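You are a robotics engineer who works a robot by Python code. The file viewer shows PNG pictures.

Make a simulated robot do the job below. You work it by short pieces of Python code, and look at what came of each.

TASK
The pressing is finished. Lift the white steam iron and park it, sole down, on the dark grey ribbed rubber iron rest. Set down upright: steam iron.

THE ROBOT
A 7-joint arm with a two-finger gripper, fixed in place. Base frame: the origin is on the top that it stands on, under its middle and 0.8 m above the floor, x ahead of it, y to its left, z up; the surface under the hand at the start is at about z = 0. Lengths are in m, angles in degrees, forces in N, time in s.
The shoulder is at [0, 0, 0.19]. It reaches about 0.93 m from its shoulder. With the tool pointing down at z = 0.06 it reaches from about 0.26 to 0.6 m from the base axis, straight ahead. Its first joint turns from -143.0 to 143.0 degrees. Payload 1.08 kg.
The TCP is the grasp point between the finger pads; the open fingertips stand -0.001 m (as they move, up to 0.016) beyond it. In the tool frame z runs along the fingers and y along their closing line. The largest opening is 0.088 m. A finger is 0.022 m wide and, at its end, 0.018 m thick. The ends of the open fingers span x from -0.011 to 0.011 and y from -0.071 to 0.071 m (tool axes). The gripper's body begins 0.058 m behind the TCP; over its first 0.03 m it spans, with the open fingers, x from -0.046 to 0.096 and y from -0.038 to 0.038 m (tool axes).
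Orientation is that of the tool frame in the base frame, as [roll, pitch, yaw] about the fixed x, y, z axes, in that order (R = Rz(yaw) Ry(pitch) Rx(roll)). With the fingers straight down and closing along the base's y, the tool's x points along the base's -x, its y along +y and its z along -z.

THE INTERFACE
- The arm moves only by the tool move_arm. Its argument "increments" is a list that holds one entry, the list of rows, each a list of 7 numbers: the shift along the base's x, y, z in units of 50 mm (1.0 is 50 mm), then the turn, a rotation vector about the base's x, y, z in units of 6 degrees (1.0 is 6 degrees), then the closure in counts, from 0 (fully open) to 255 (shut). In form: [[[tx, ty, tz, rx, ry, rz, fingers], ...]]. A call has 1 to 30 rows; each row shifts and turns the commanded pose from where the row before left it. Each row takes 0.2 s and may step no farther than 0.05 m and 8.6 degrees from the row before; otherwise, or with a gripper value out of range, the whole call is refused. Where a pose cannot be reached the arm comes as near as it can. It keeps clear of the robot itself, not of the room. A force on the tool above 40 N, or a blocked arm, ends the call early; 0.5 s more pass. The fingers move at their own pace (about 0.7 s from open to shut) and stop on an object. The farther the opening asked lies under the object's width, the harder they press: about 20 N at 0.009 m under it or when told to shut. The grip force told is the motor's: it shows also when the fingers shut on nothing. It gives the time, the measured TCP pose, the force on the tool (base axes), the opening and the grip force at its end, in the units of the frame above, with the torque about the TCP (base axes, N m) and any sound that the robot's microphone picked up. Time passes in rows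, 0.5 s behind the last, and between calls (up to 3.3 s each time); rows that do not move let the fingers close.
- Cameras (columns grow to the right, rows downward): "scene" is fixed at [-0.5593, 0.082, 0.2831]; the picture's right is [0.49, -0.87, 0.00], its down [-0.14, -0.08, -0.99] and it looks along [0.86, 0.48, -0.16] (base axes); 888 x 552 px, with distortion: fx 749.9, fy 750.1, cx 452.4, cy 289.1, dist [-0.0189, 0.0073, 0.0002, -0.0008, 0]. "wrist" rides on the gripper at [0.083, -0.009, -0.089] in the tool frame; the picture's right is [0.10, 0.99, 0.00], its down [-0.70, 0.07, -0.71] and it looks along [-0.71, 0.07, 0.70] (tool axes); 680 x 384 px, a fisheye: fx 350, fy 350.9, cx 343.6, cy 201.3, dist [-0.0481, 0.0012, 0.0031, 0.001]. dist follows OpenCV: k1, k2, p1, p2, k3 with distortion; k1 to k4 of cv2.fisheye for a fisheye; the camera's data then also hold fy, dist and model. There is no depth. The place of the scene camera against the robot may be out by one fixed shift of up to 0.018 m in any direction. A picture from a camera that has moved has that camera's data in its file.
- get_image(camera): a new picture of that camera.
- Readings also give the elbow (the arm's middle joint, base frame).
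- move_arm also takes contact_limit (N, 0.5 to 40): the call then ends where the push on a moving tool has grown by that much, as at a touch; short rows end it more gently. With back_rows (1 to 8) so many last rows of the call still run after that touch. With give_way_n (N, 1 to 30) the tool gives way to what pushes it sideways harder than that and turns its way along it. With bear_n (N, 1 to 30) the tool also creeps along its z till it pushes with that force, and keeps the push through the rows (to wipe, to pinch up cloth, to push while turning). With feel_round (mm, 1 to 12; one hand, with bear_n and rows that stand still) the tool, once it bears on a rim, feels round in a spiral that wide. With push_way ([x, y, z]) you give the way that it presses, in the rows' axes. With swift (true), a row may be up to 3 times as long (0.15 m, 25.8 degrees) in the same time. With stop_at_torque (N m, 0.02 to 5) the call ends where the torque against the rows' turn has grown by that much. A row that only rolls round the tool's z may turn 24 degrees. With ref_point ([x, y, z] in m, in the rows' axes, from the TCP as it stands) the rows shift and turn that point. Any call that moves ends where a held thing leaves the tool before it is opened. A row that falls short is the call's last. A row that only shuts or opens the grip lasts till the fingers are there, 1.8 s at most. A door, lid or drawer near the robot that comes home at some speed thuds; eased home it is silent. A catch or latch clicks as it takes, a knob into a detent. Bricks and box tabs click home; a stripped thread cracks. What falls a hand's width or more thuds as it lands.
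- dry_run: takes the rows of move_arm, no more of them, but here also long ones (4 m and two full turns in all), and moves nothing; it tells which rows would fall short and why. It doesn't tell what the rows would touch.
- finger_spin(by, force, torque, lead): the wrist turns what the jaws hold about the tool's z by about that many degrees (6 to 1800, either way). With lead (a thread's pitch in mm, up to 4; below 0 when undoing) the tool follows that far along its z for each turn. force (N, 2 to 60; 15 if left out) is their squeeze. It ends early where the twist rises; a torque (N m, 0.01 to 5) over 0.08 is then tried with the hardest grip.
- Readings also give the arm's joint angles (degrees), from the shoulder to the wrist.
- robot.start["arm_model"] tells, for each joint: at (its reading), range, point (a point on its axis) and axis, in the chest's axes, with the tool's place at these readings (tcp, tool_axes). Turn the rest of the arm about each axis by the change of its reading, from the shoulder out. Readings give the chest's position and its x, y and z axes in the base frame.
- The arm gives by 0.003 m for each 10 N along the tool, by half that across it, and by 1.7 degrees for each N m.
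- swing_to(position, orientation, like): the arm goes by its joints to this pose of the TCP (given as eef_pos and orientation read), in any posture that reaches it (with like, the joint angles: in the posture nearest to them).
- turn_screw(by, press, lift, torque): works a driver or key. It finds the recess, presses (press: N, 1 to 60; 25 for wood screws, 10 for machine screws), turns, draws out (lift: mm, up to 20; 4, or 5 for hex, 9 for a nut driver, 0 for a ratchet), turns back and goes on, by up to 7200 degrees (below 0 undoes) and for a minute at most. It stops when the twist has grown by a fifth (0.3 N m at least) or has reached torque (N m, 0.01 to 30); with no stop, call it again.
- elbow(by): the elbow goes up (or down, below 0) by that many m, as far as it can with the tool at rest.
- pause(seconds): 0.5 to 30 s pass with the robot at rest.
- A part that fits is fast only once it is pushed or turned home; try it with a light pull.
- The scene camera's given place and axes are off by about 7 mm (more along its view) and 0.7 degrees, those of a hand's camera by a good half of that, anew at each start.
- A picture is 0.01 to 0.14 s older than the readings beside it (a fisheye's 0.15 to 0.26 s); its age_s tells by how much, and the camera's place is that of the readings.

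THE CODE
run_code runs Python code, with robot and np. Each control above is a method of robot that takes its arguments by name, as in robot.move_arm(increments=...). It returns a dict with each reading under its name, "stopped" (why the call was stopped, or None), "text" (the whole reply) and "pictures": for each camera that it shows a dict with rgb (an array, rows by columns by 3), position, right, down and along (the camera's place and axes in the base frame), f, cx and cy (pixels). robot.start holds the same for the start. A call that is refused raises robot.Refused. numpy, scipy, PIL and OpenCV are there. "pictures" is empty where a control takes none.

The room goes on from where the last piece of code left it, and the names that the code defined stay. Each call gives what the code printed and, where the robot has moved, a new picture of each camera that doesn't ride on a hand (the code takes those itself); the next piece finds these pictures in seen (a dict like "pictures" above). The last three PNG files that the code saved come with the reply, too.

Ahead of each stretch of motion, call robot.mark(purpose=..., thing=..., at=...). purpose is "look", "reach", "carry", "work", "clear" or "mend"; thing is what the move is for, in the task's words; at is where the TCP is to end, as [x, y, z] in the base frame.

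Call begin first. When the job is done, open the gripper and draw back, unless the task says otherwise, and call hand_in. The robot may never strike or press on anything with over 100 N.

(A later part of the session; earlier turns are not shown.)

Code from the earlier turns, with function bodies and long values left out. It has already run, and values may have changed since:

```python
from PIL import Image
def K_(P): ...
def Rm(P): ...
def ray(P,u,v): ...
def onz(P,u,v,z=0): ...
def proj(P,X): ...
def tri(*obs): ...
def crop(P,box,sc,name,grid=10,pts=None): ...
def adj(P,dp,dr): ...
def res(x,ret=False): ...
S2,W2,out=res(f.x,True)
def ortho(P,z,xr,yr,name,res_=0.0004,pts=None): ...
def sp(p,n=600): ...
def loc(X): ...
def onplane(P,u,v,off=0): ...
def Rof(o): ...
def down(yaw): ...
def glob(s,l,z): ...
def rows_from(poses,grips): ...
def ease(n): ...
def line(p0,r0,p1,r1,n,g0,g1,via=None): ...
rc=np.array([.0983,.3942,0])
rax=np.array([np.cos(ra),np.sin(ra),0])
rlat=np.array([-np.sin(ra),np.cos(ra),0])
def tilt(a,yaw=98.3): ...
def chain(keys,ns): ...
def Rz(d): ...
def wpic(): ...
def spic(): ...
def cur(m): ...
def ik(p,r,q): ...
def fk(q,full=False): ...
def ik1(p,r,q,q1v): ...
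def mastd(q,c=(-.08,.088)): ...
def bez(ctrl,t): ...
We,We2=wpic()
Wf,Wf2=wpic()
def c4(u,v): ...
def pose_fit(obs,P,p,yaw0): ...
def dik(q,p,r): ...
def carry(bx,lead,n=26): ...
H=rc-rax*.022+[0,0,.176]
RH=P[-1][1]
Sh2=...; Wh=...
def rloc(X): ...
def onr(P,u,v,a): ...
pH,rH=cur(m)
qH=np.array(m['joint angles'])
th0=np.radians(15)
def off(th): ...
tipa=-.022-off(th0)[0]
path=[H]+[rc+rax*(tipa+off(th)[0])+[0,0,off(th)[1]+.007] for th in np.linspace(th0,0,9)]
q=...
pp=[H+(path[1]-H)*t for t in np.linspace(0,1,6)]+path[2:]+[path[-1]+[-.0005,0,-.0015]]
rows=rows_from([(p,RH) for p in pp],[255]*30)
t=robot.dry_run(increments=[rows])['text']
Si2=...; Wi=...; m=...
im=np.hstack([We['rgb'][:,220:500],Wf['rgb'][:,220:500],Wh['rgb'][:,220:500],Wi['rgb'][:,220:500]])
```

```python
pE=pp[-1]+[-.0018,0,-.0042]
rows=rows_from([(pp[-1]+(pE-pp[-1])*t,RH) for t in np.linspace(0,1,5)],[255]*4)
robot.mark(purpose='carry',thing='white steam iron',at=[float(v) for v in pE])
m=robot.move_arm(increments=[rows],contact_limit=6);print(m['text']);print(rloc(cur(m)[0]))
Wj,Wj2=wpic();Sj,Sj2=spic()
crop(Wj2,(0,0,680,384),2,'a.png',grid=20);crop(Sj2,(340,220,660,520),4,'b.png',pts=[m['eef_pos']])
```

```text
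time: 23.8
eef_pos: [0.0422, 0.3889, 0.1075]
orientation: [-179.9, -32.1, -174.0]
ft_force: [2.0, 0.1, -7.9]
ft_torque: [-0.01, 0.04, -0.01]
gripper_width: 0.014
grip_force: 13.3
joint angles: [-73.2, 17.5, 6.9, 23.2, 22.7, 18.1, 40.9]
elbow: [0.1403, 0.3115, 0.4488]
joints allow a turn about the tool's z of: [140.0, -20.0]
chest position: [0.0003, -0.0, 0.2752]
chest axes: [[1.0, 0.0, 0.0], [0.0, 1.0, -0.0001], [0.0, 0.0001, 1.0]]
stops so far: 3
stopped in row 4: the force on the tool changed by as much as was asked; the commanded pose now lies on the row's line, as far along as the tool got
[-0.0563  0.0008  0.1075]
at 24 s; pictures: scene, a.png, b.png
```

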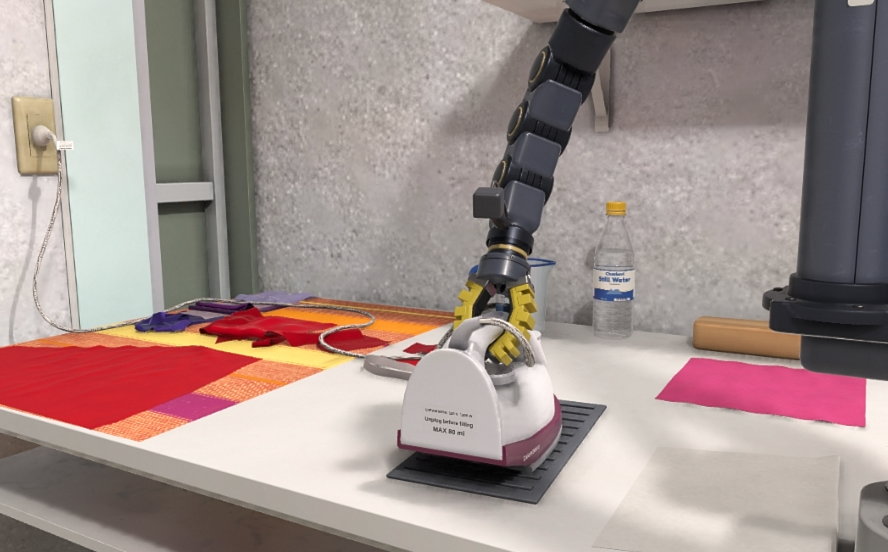

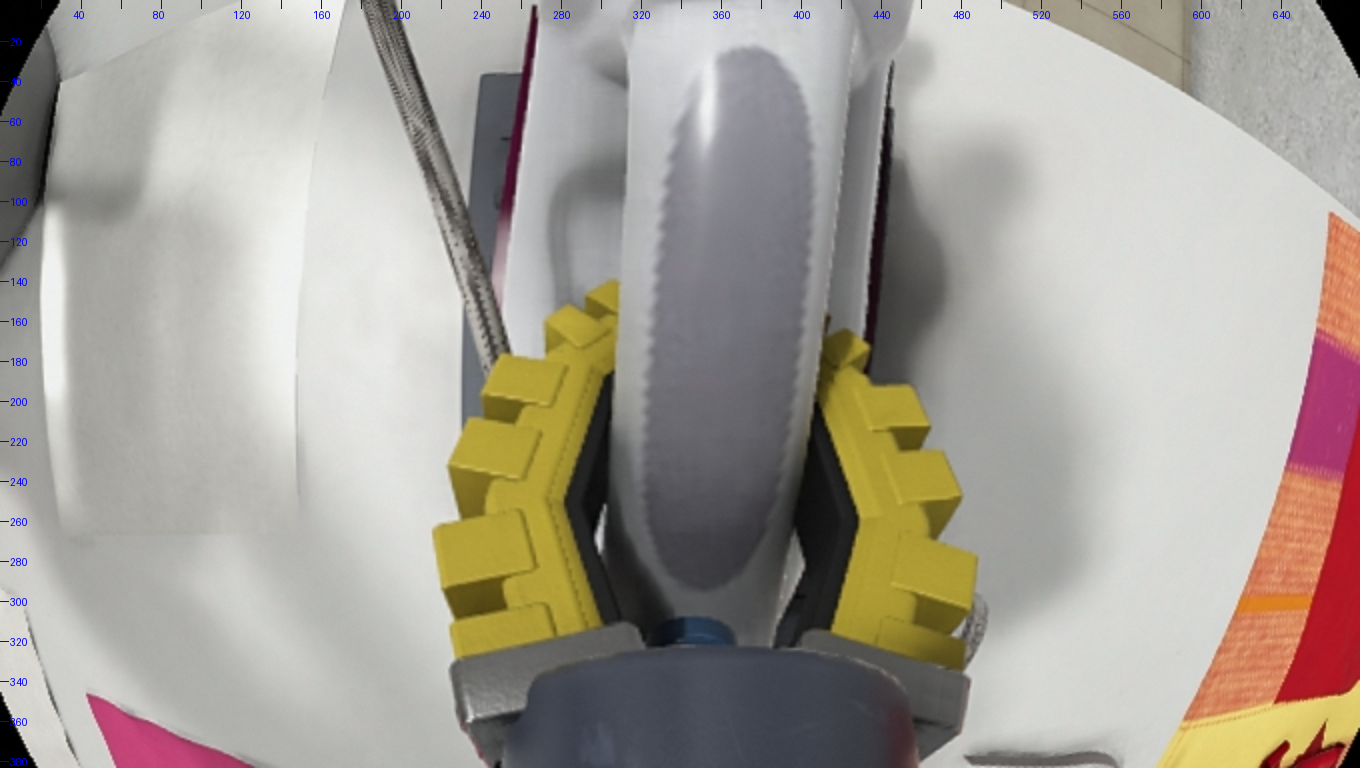

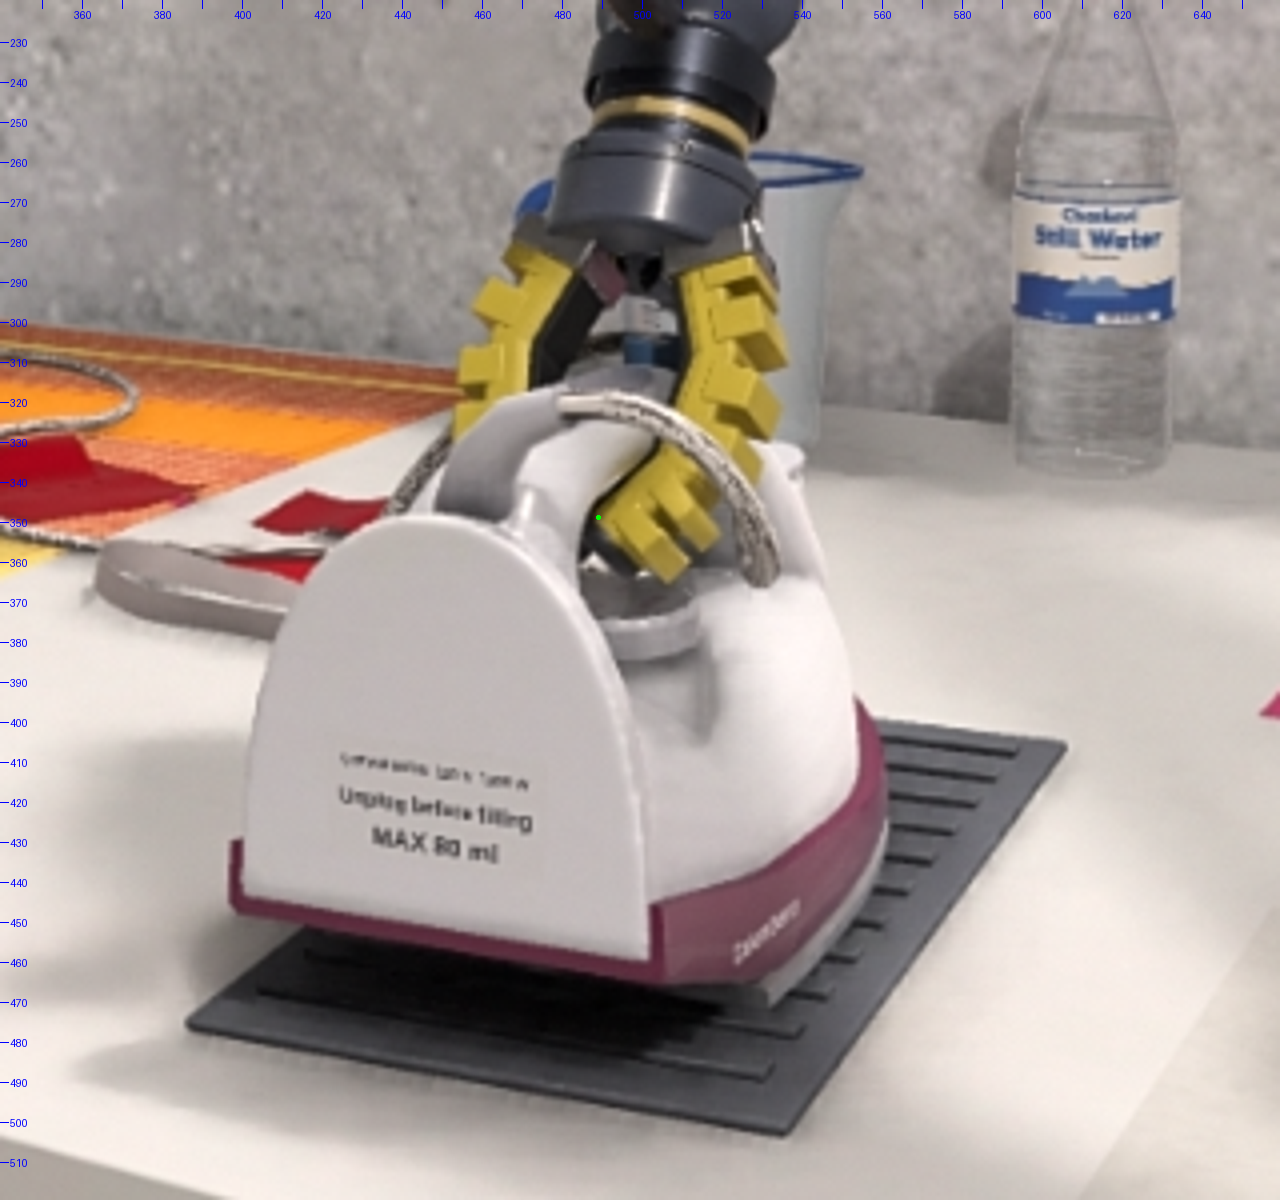

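```python
pJ,_=cur(m)
d=(-rax*.0012+[0,0,.0015])/.05
rows=[[0,0,0,0,0,0,208],[0,0,0,0,0,0,190]]+[[*map(float,d),0,0,0,g] for g in (172,155,138)]
robot.mark(purpose='clear',thing='white steam iron',at=[float(v) for v in pJ+3*d*.05])
m=robot.move_arm(increments=[rows]);print(m['text']);print(rloc(cur(m)[0]))
Wk,Wk2=wpic();Sk,Sk2=spic()
crop(Wk2,(0,0,680,384),2,'a.png',grid=20);crop(Sk2,(340,220,660,520),4,'b.png',pts=[m['eef_pos']])
```

```text
time: 25.3
eef_pos: [0.0387, 0.3887, 0.1112]
orientation: [-180.0, -32.2, -174.4]
ft_force: [0.7, 0.5, -0.4]
ft_torque: [0.02, -0.01, 0.02]
gripper_width: 0.0419
grip_force: 3.8
joint angles: [-73.5, 17.2, 6.9, 23.4, 23.0, 18.0, 41.3]
elbow: [0.1399, 0.306, 0.4547]
joints allow a turn about the tool's z of: [140.0, -20.0]
chest position: [0.0003, -0.0, 0.2752]
chest axes: [[1.0, 0.0, 0.0], [0.0, 1.0, 0.0], [0.0, 0.0, 1.0]]
stops so far: 3
[-0.0598  0.001   0.1112]
at 25 s; pictures: scene, a.png, b.png
```

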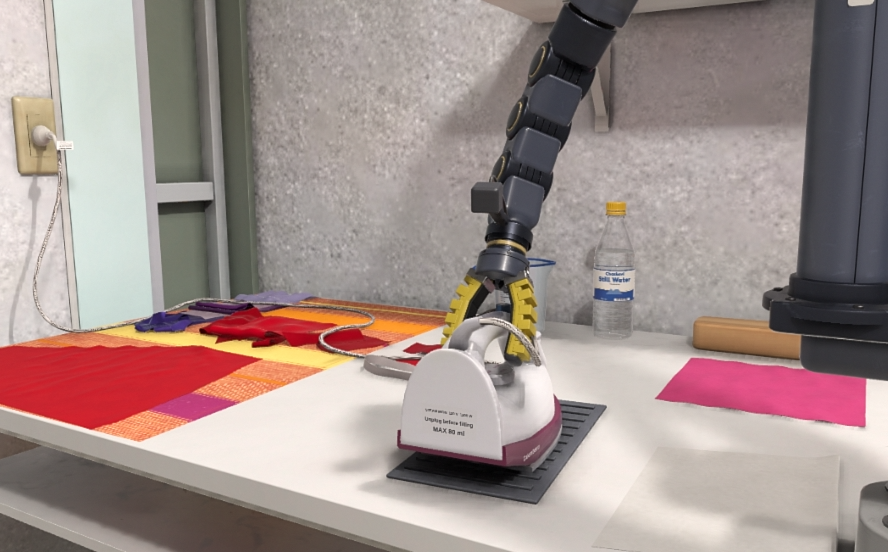

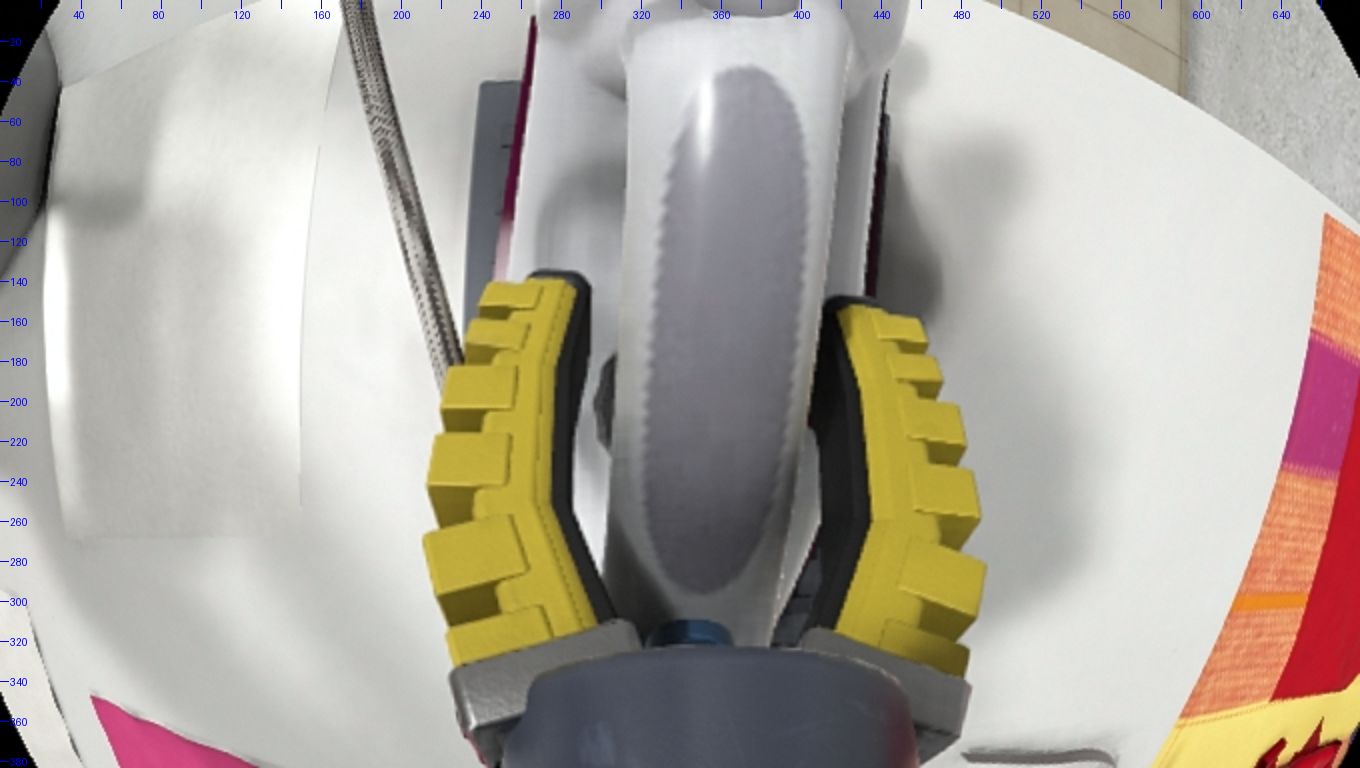

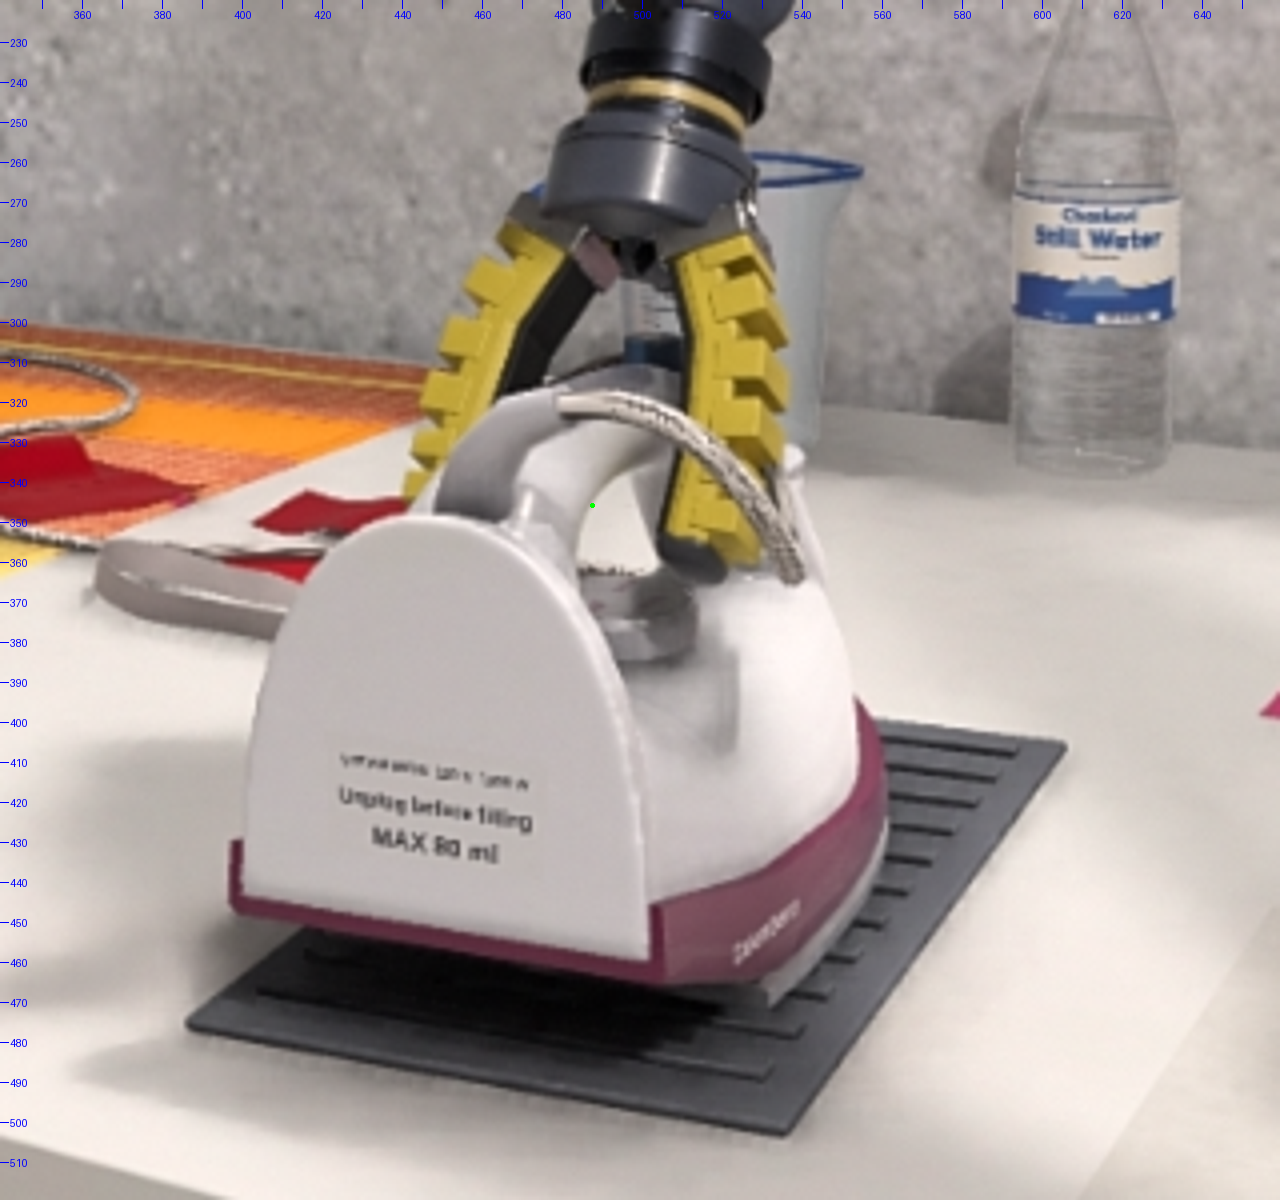

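```python
pK,_=cur(m)
end=pK+rax*.005+[0,0,.16]
ctrl=[pK,pK-rax*.022+rlat*.001+[0,0,.008],pK-rax*.016+rlat*.001+[0,0,.06],end]
P=[(bez(ctrl,t),RH) for t in ease(14)]
gr=[int(np.interp(p[2]-pK[2],[.055,.14],[138,0])) for p,_ in P[1:]]
q=np.array(m['joint angles']);Q=[]
for p,r in P:q=dik(q,p,r);Q.append(q)
print(np.array(Q)[:,0].round(1),Q[-1],gr)
rows=rows_from(P,gr)
t=robot.dry_run(increments=[rows])['text'];print(t)
if t.startswith('every') and np.array(Q)[:,0].min()>-79.5:
    robot.mark(purpose='clear',thing='white steam iron',at=[float(v) for v in end])
    m=robot.move_arm(increments=[rows]);print(m['text'])
    Wl,Wl2=wpic();Sl,Sl2=spic()
    crop(Wl2,(0,0,680,384),2,'a.png',grid=20);crop(Sl2,(340,220,660,520),4,'b.png')
```

```text
[-73.5 -73.6 -73.8 -74.1 -74.3 -74.3 -74.1 -73.7 -73.1 -72.3 -71.5 -70.7
 -70.1 -69.6 -69.5] [-69.4715  10.9838   2.7481  21.1391  23.4619  26.5779  53.4178] [138, 138, 138, 138, 138, 138, 138, 123, 89, 54, 21, 0, 0, 0]
every row is in reach
time: 28.5
eef_pos: [0.0436, 0.3881, 0.2727]
orientation: [-179.8, -31.9, -174.2]
ft_force: [-1.3, -0.5, -0.5]
ft_torque: [0.03, -0.01, -0.01]
gripper_width: 0.0877
grip_force: 0.1
joint angles: [-68.8, 10.8, 2.1, 21.2, 24.4, 26.7, 53.2]
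elbow: [0.1134, 0.2531, 0.5608]
joints allow a turn about the tool's z of: [120.0, -70.0]
chest position: [0.0003, -0.0, 0.2752]
chest axes: [[1.0, 0.0, 0.0], [0.0, 1.0, 0.0], [0.0, 0.0, 1.0]]
stops so far: 3
at 29 s; pictures: scene, a.png, b.png
```

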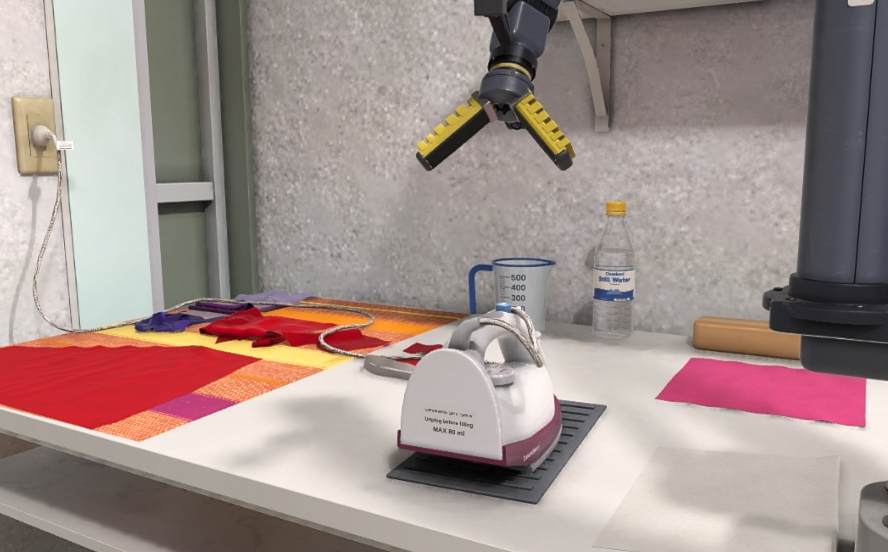

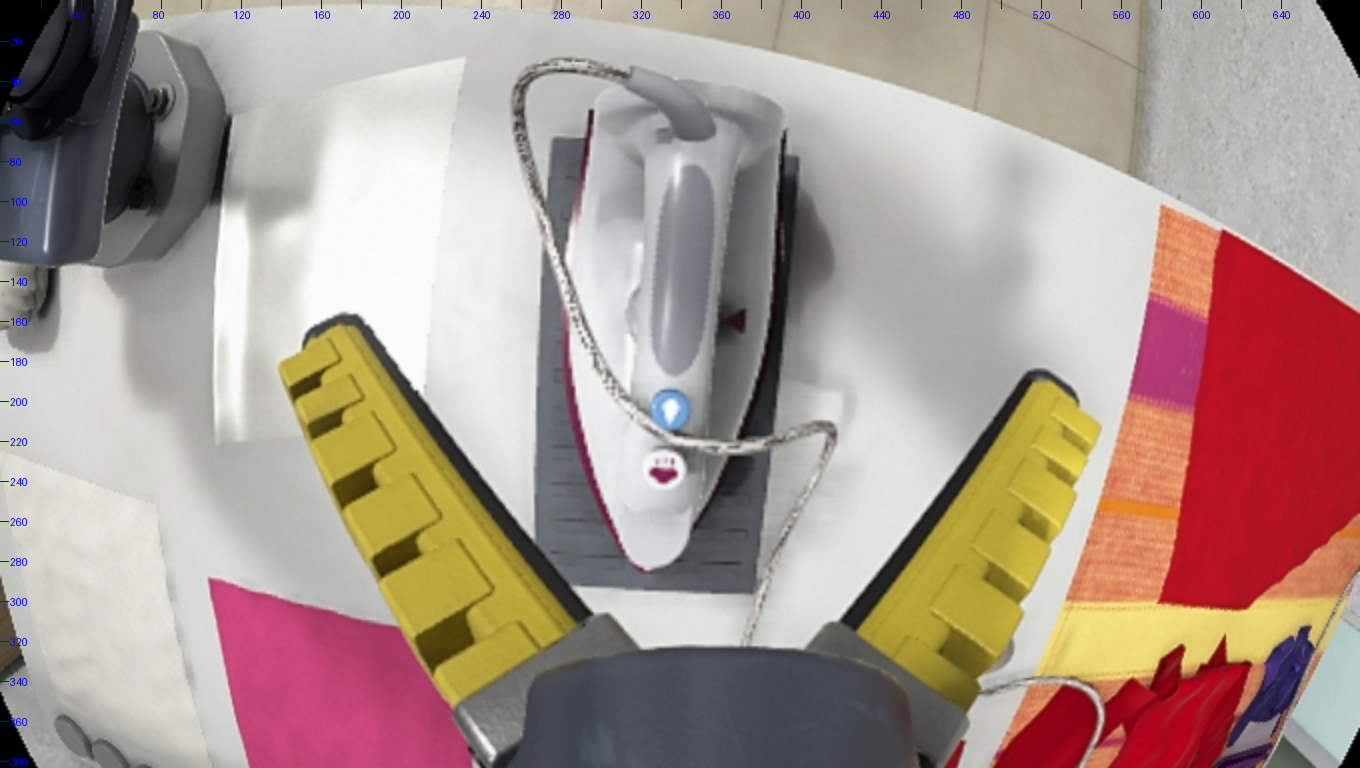

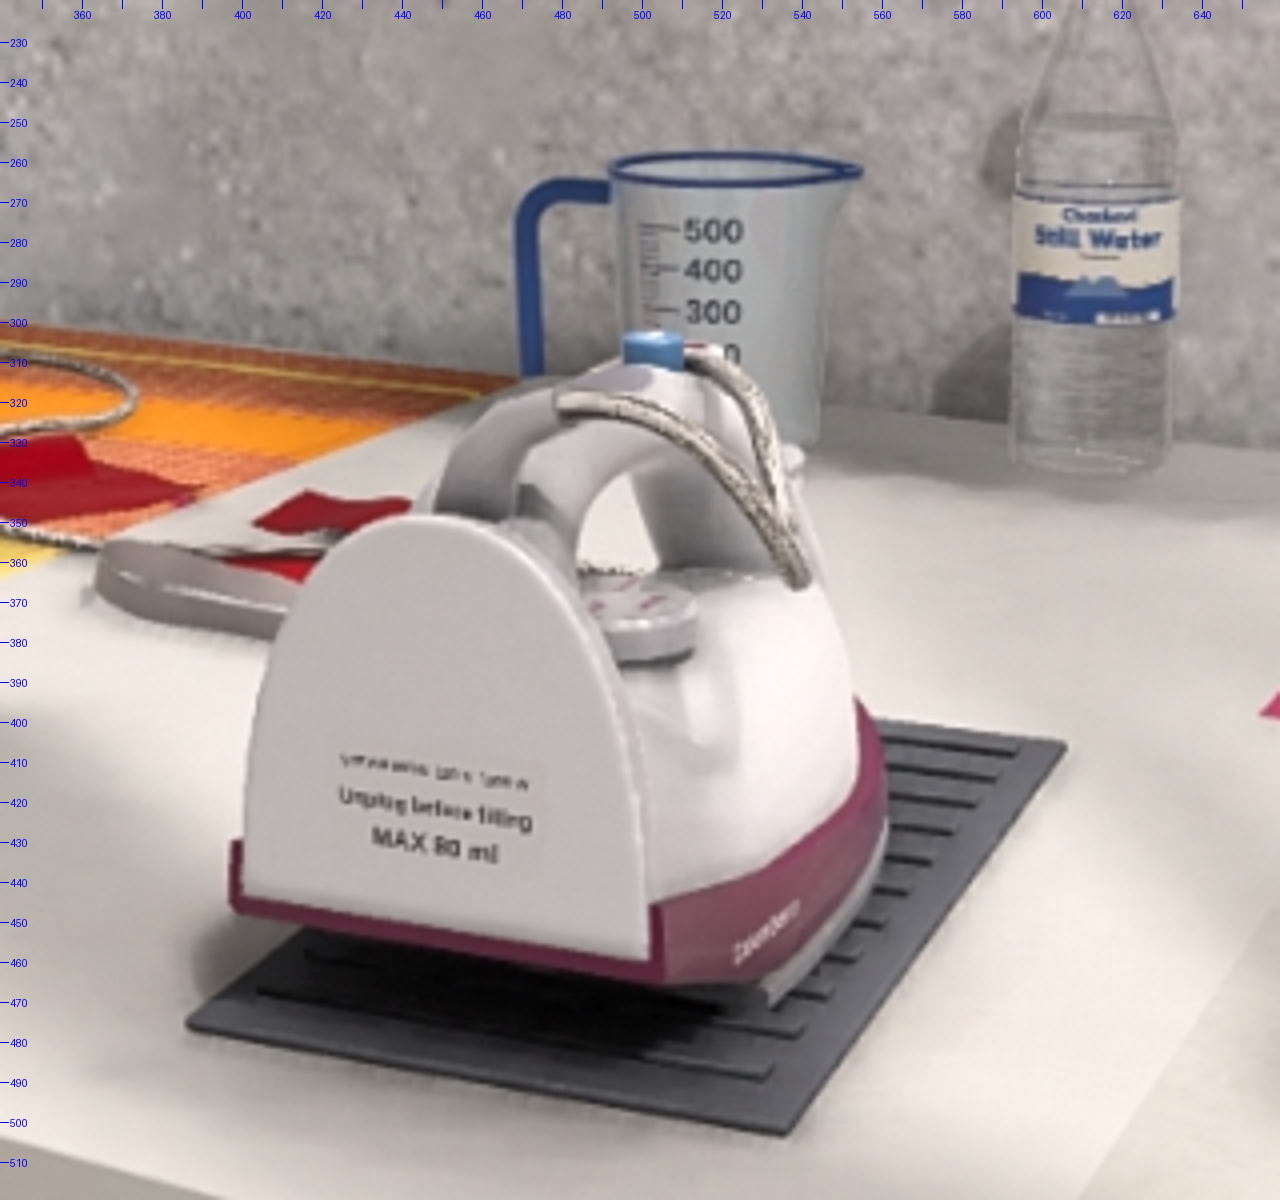

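```python
print('blue',rloc(tri((Sl2,502.8,303.5),(Wl2,334.5,204))[0]),'was z',out['blue'][2])
print('grommet',rloc(tri((Sl2,479,320),(Wl2,314.5,38))[0]),'was z',out['grom'][2])
print('tip',rloc(onz(Wl2,324,286,.02)),'sole rear corner',rloc(onz(Sl2,531.5,471.5,.008)))
print('rest corners',[rloc(onz(Wl2,u,v,.004)) for u,v in ((275,69),(399,78),(377,296))])
```

```text
blue [-0.0165  0.0013  0.1429] was z 0.13665908159511678
grommet [-0.1351 -0.0216  0.1518] was z 0.14572522639299038
tip [0.1152 0.0006 0.02  ] sole rear corner [-0.0849 -0.05    0.008 ]
rest corners [array([-0.1309, -0.0716,  0.004 ]), array([-0.1317,  0.0673,  0.004 ]), array([0.1346, 0.0691, 0.004 ])]
at 29 s; pictures: none, as the robot has not moved
```

Request:
hand_in()

```text
Handed in.
```

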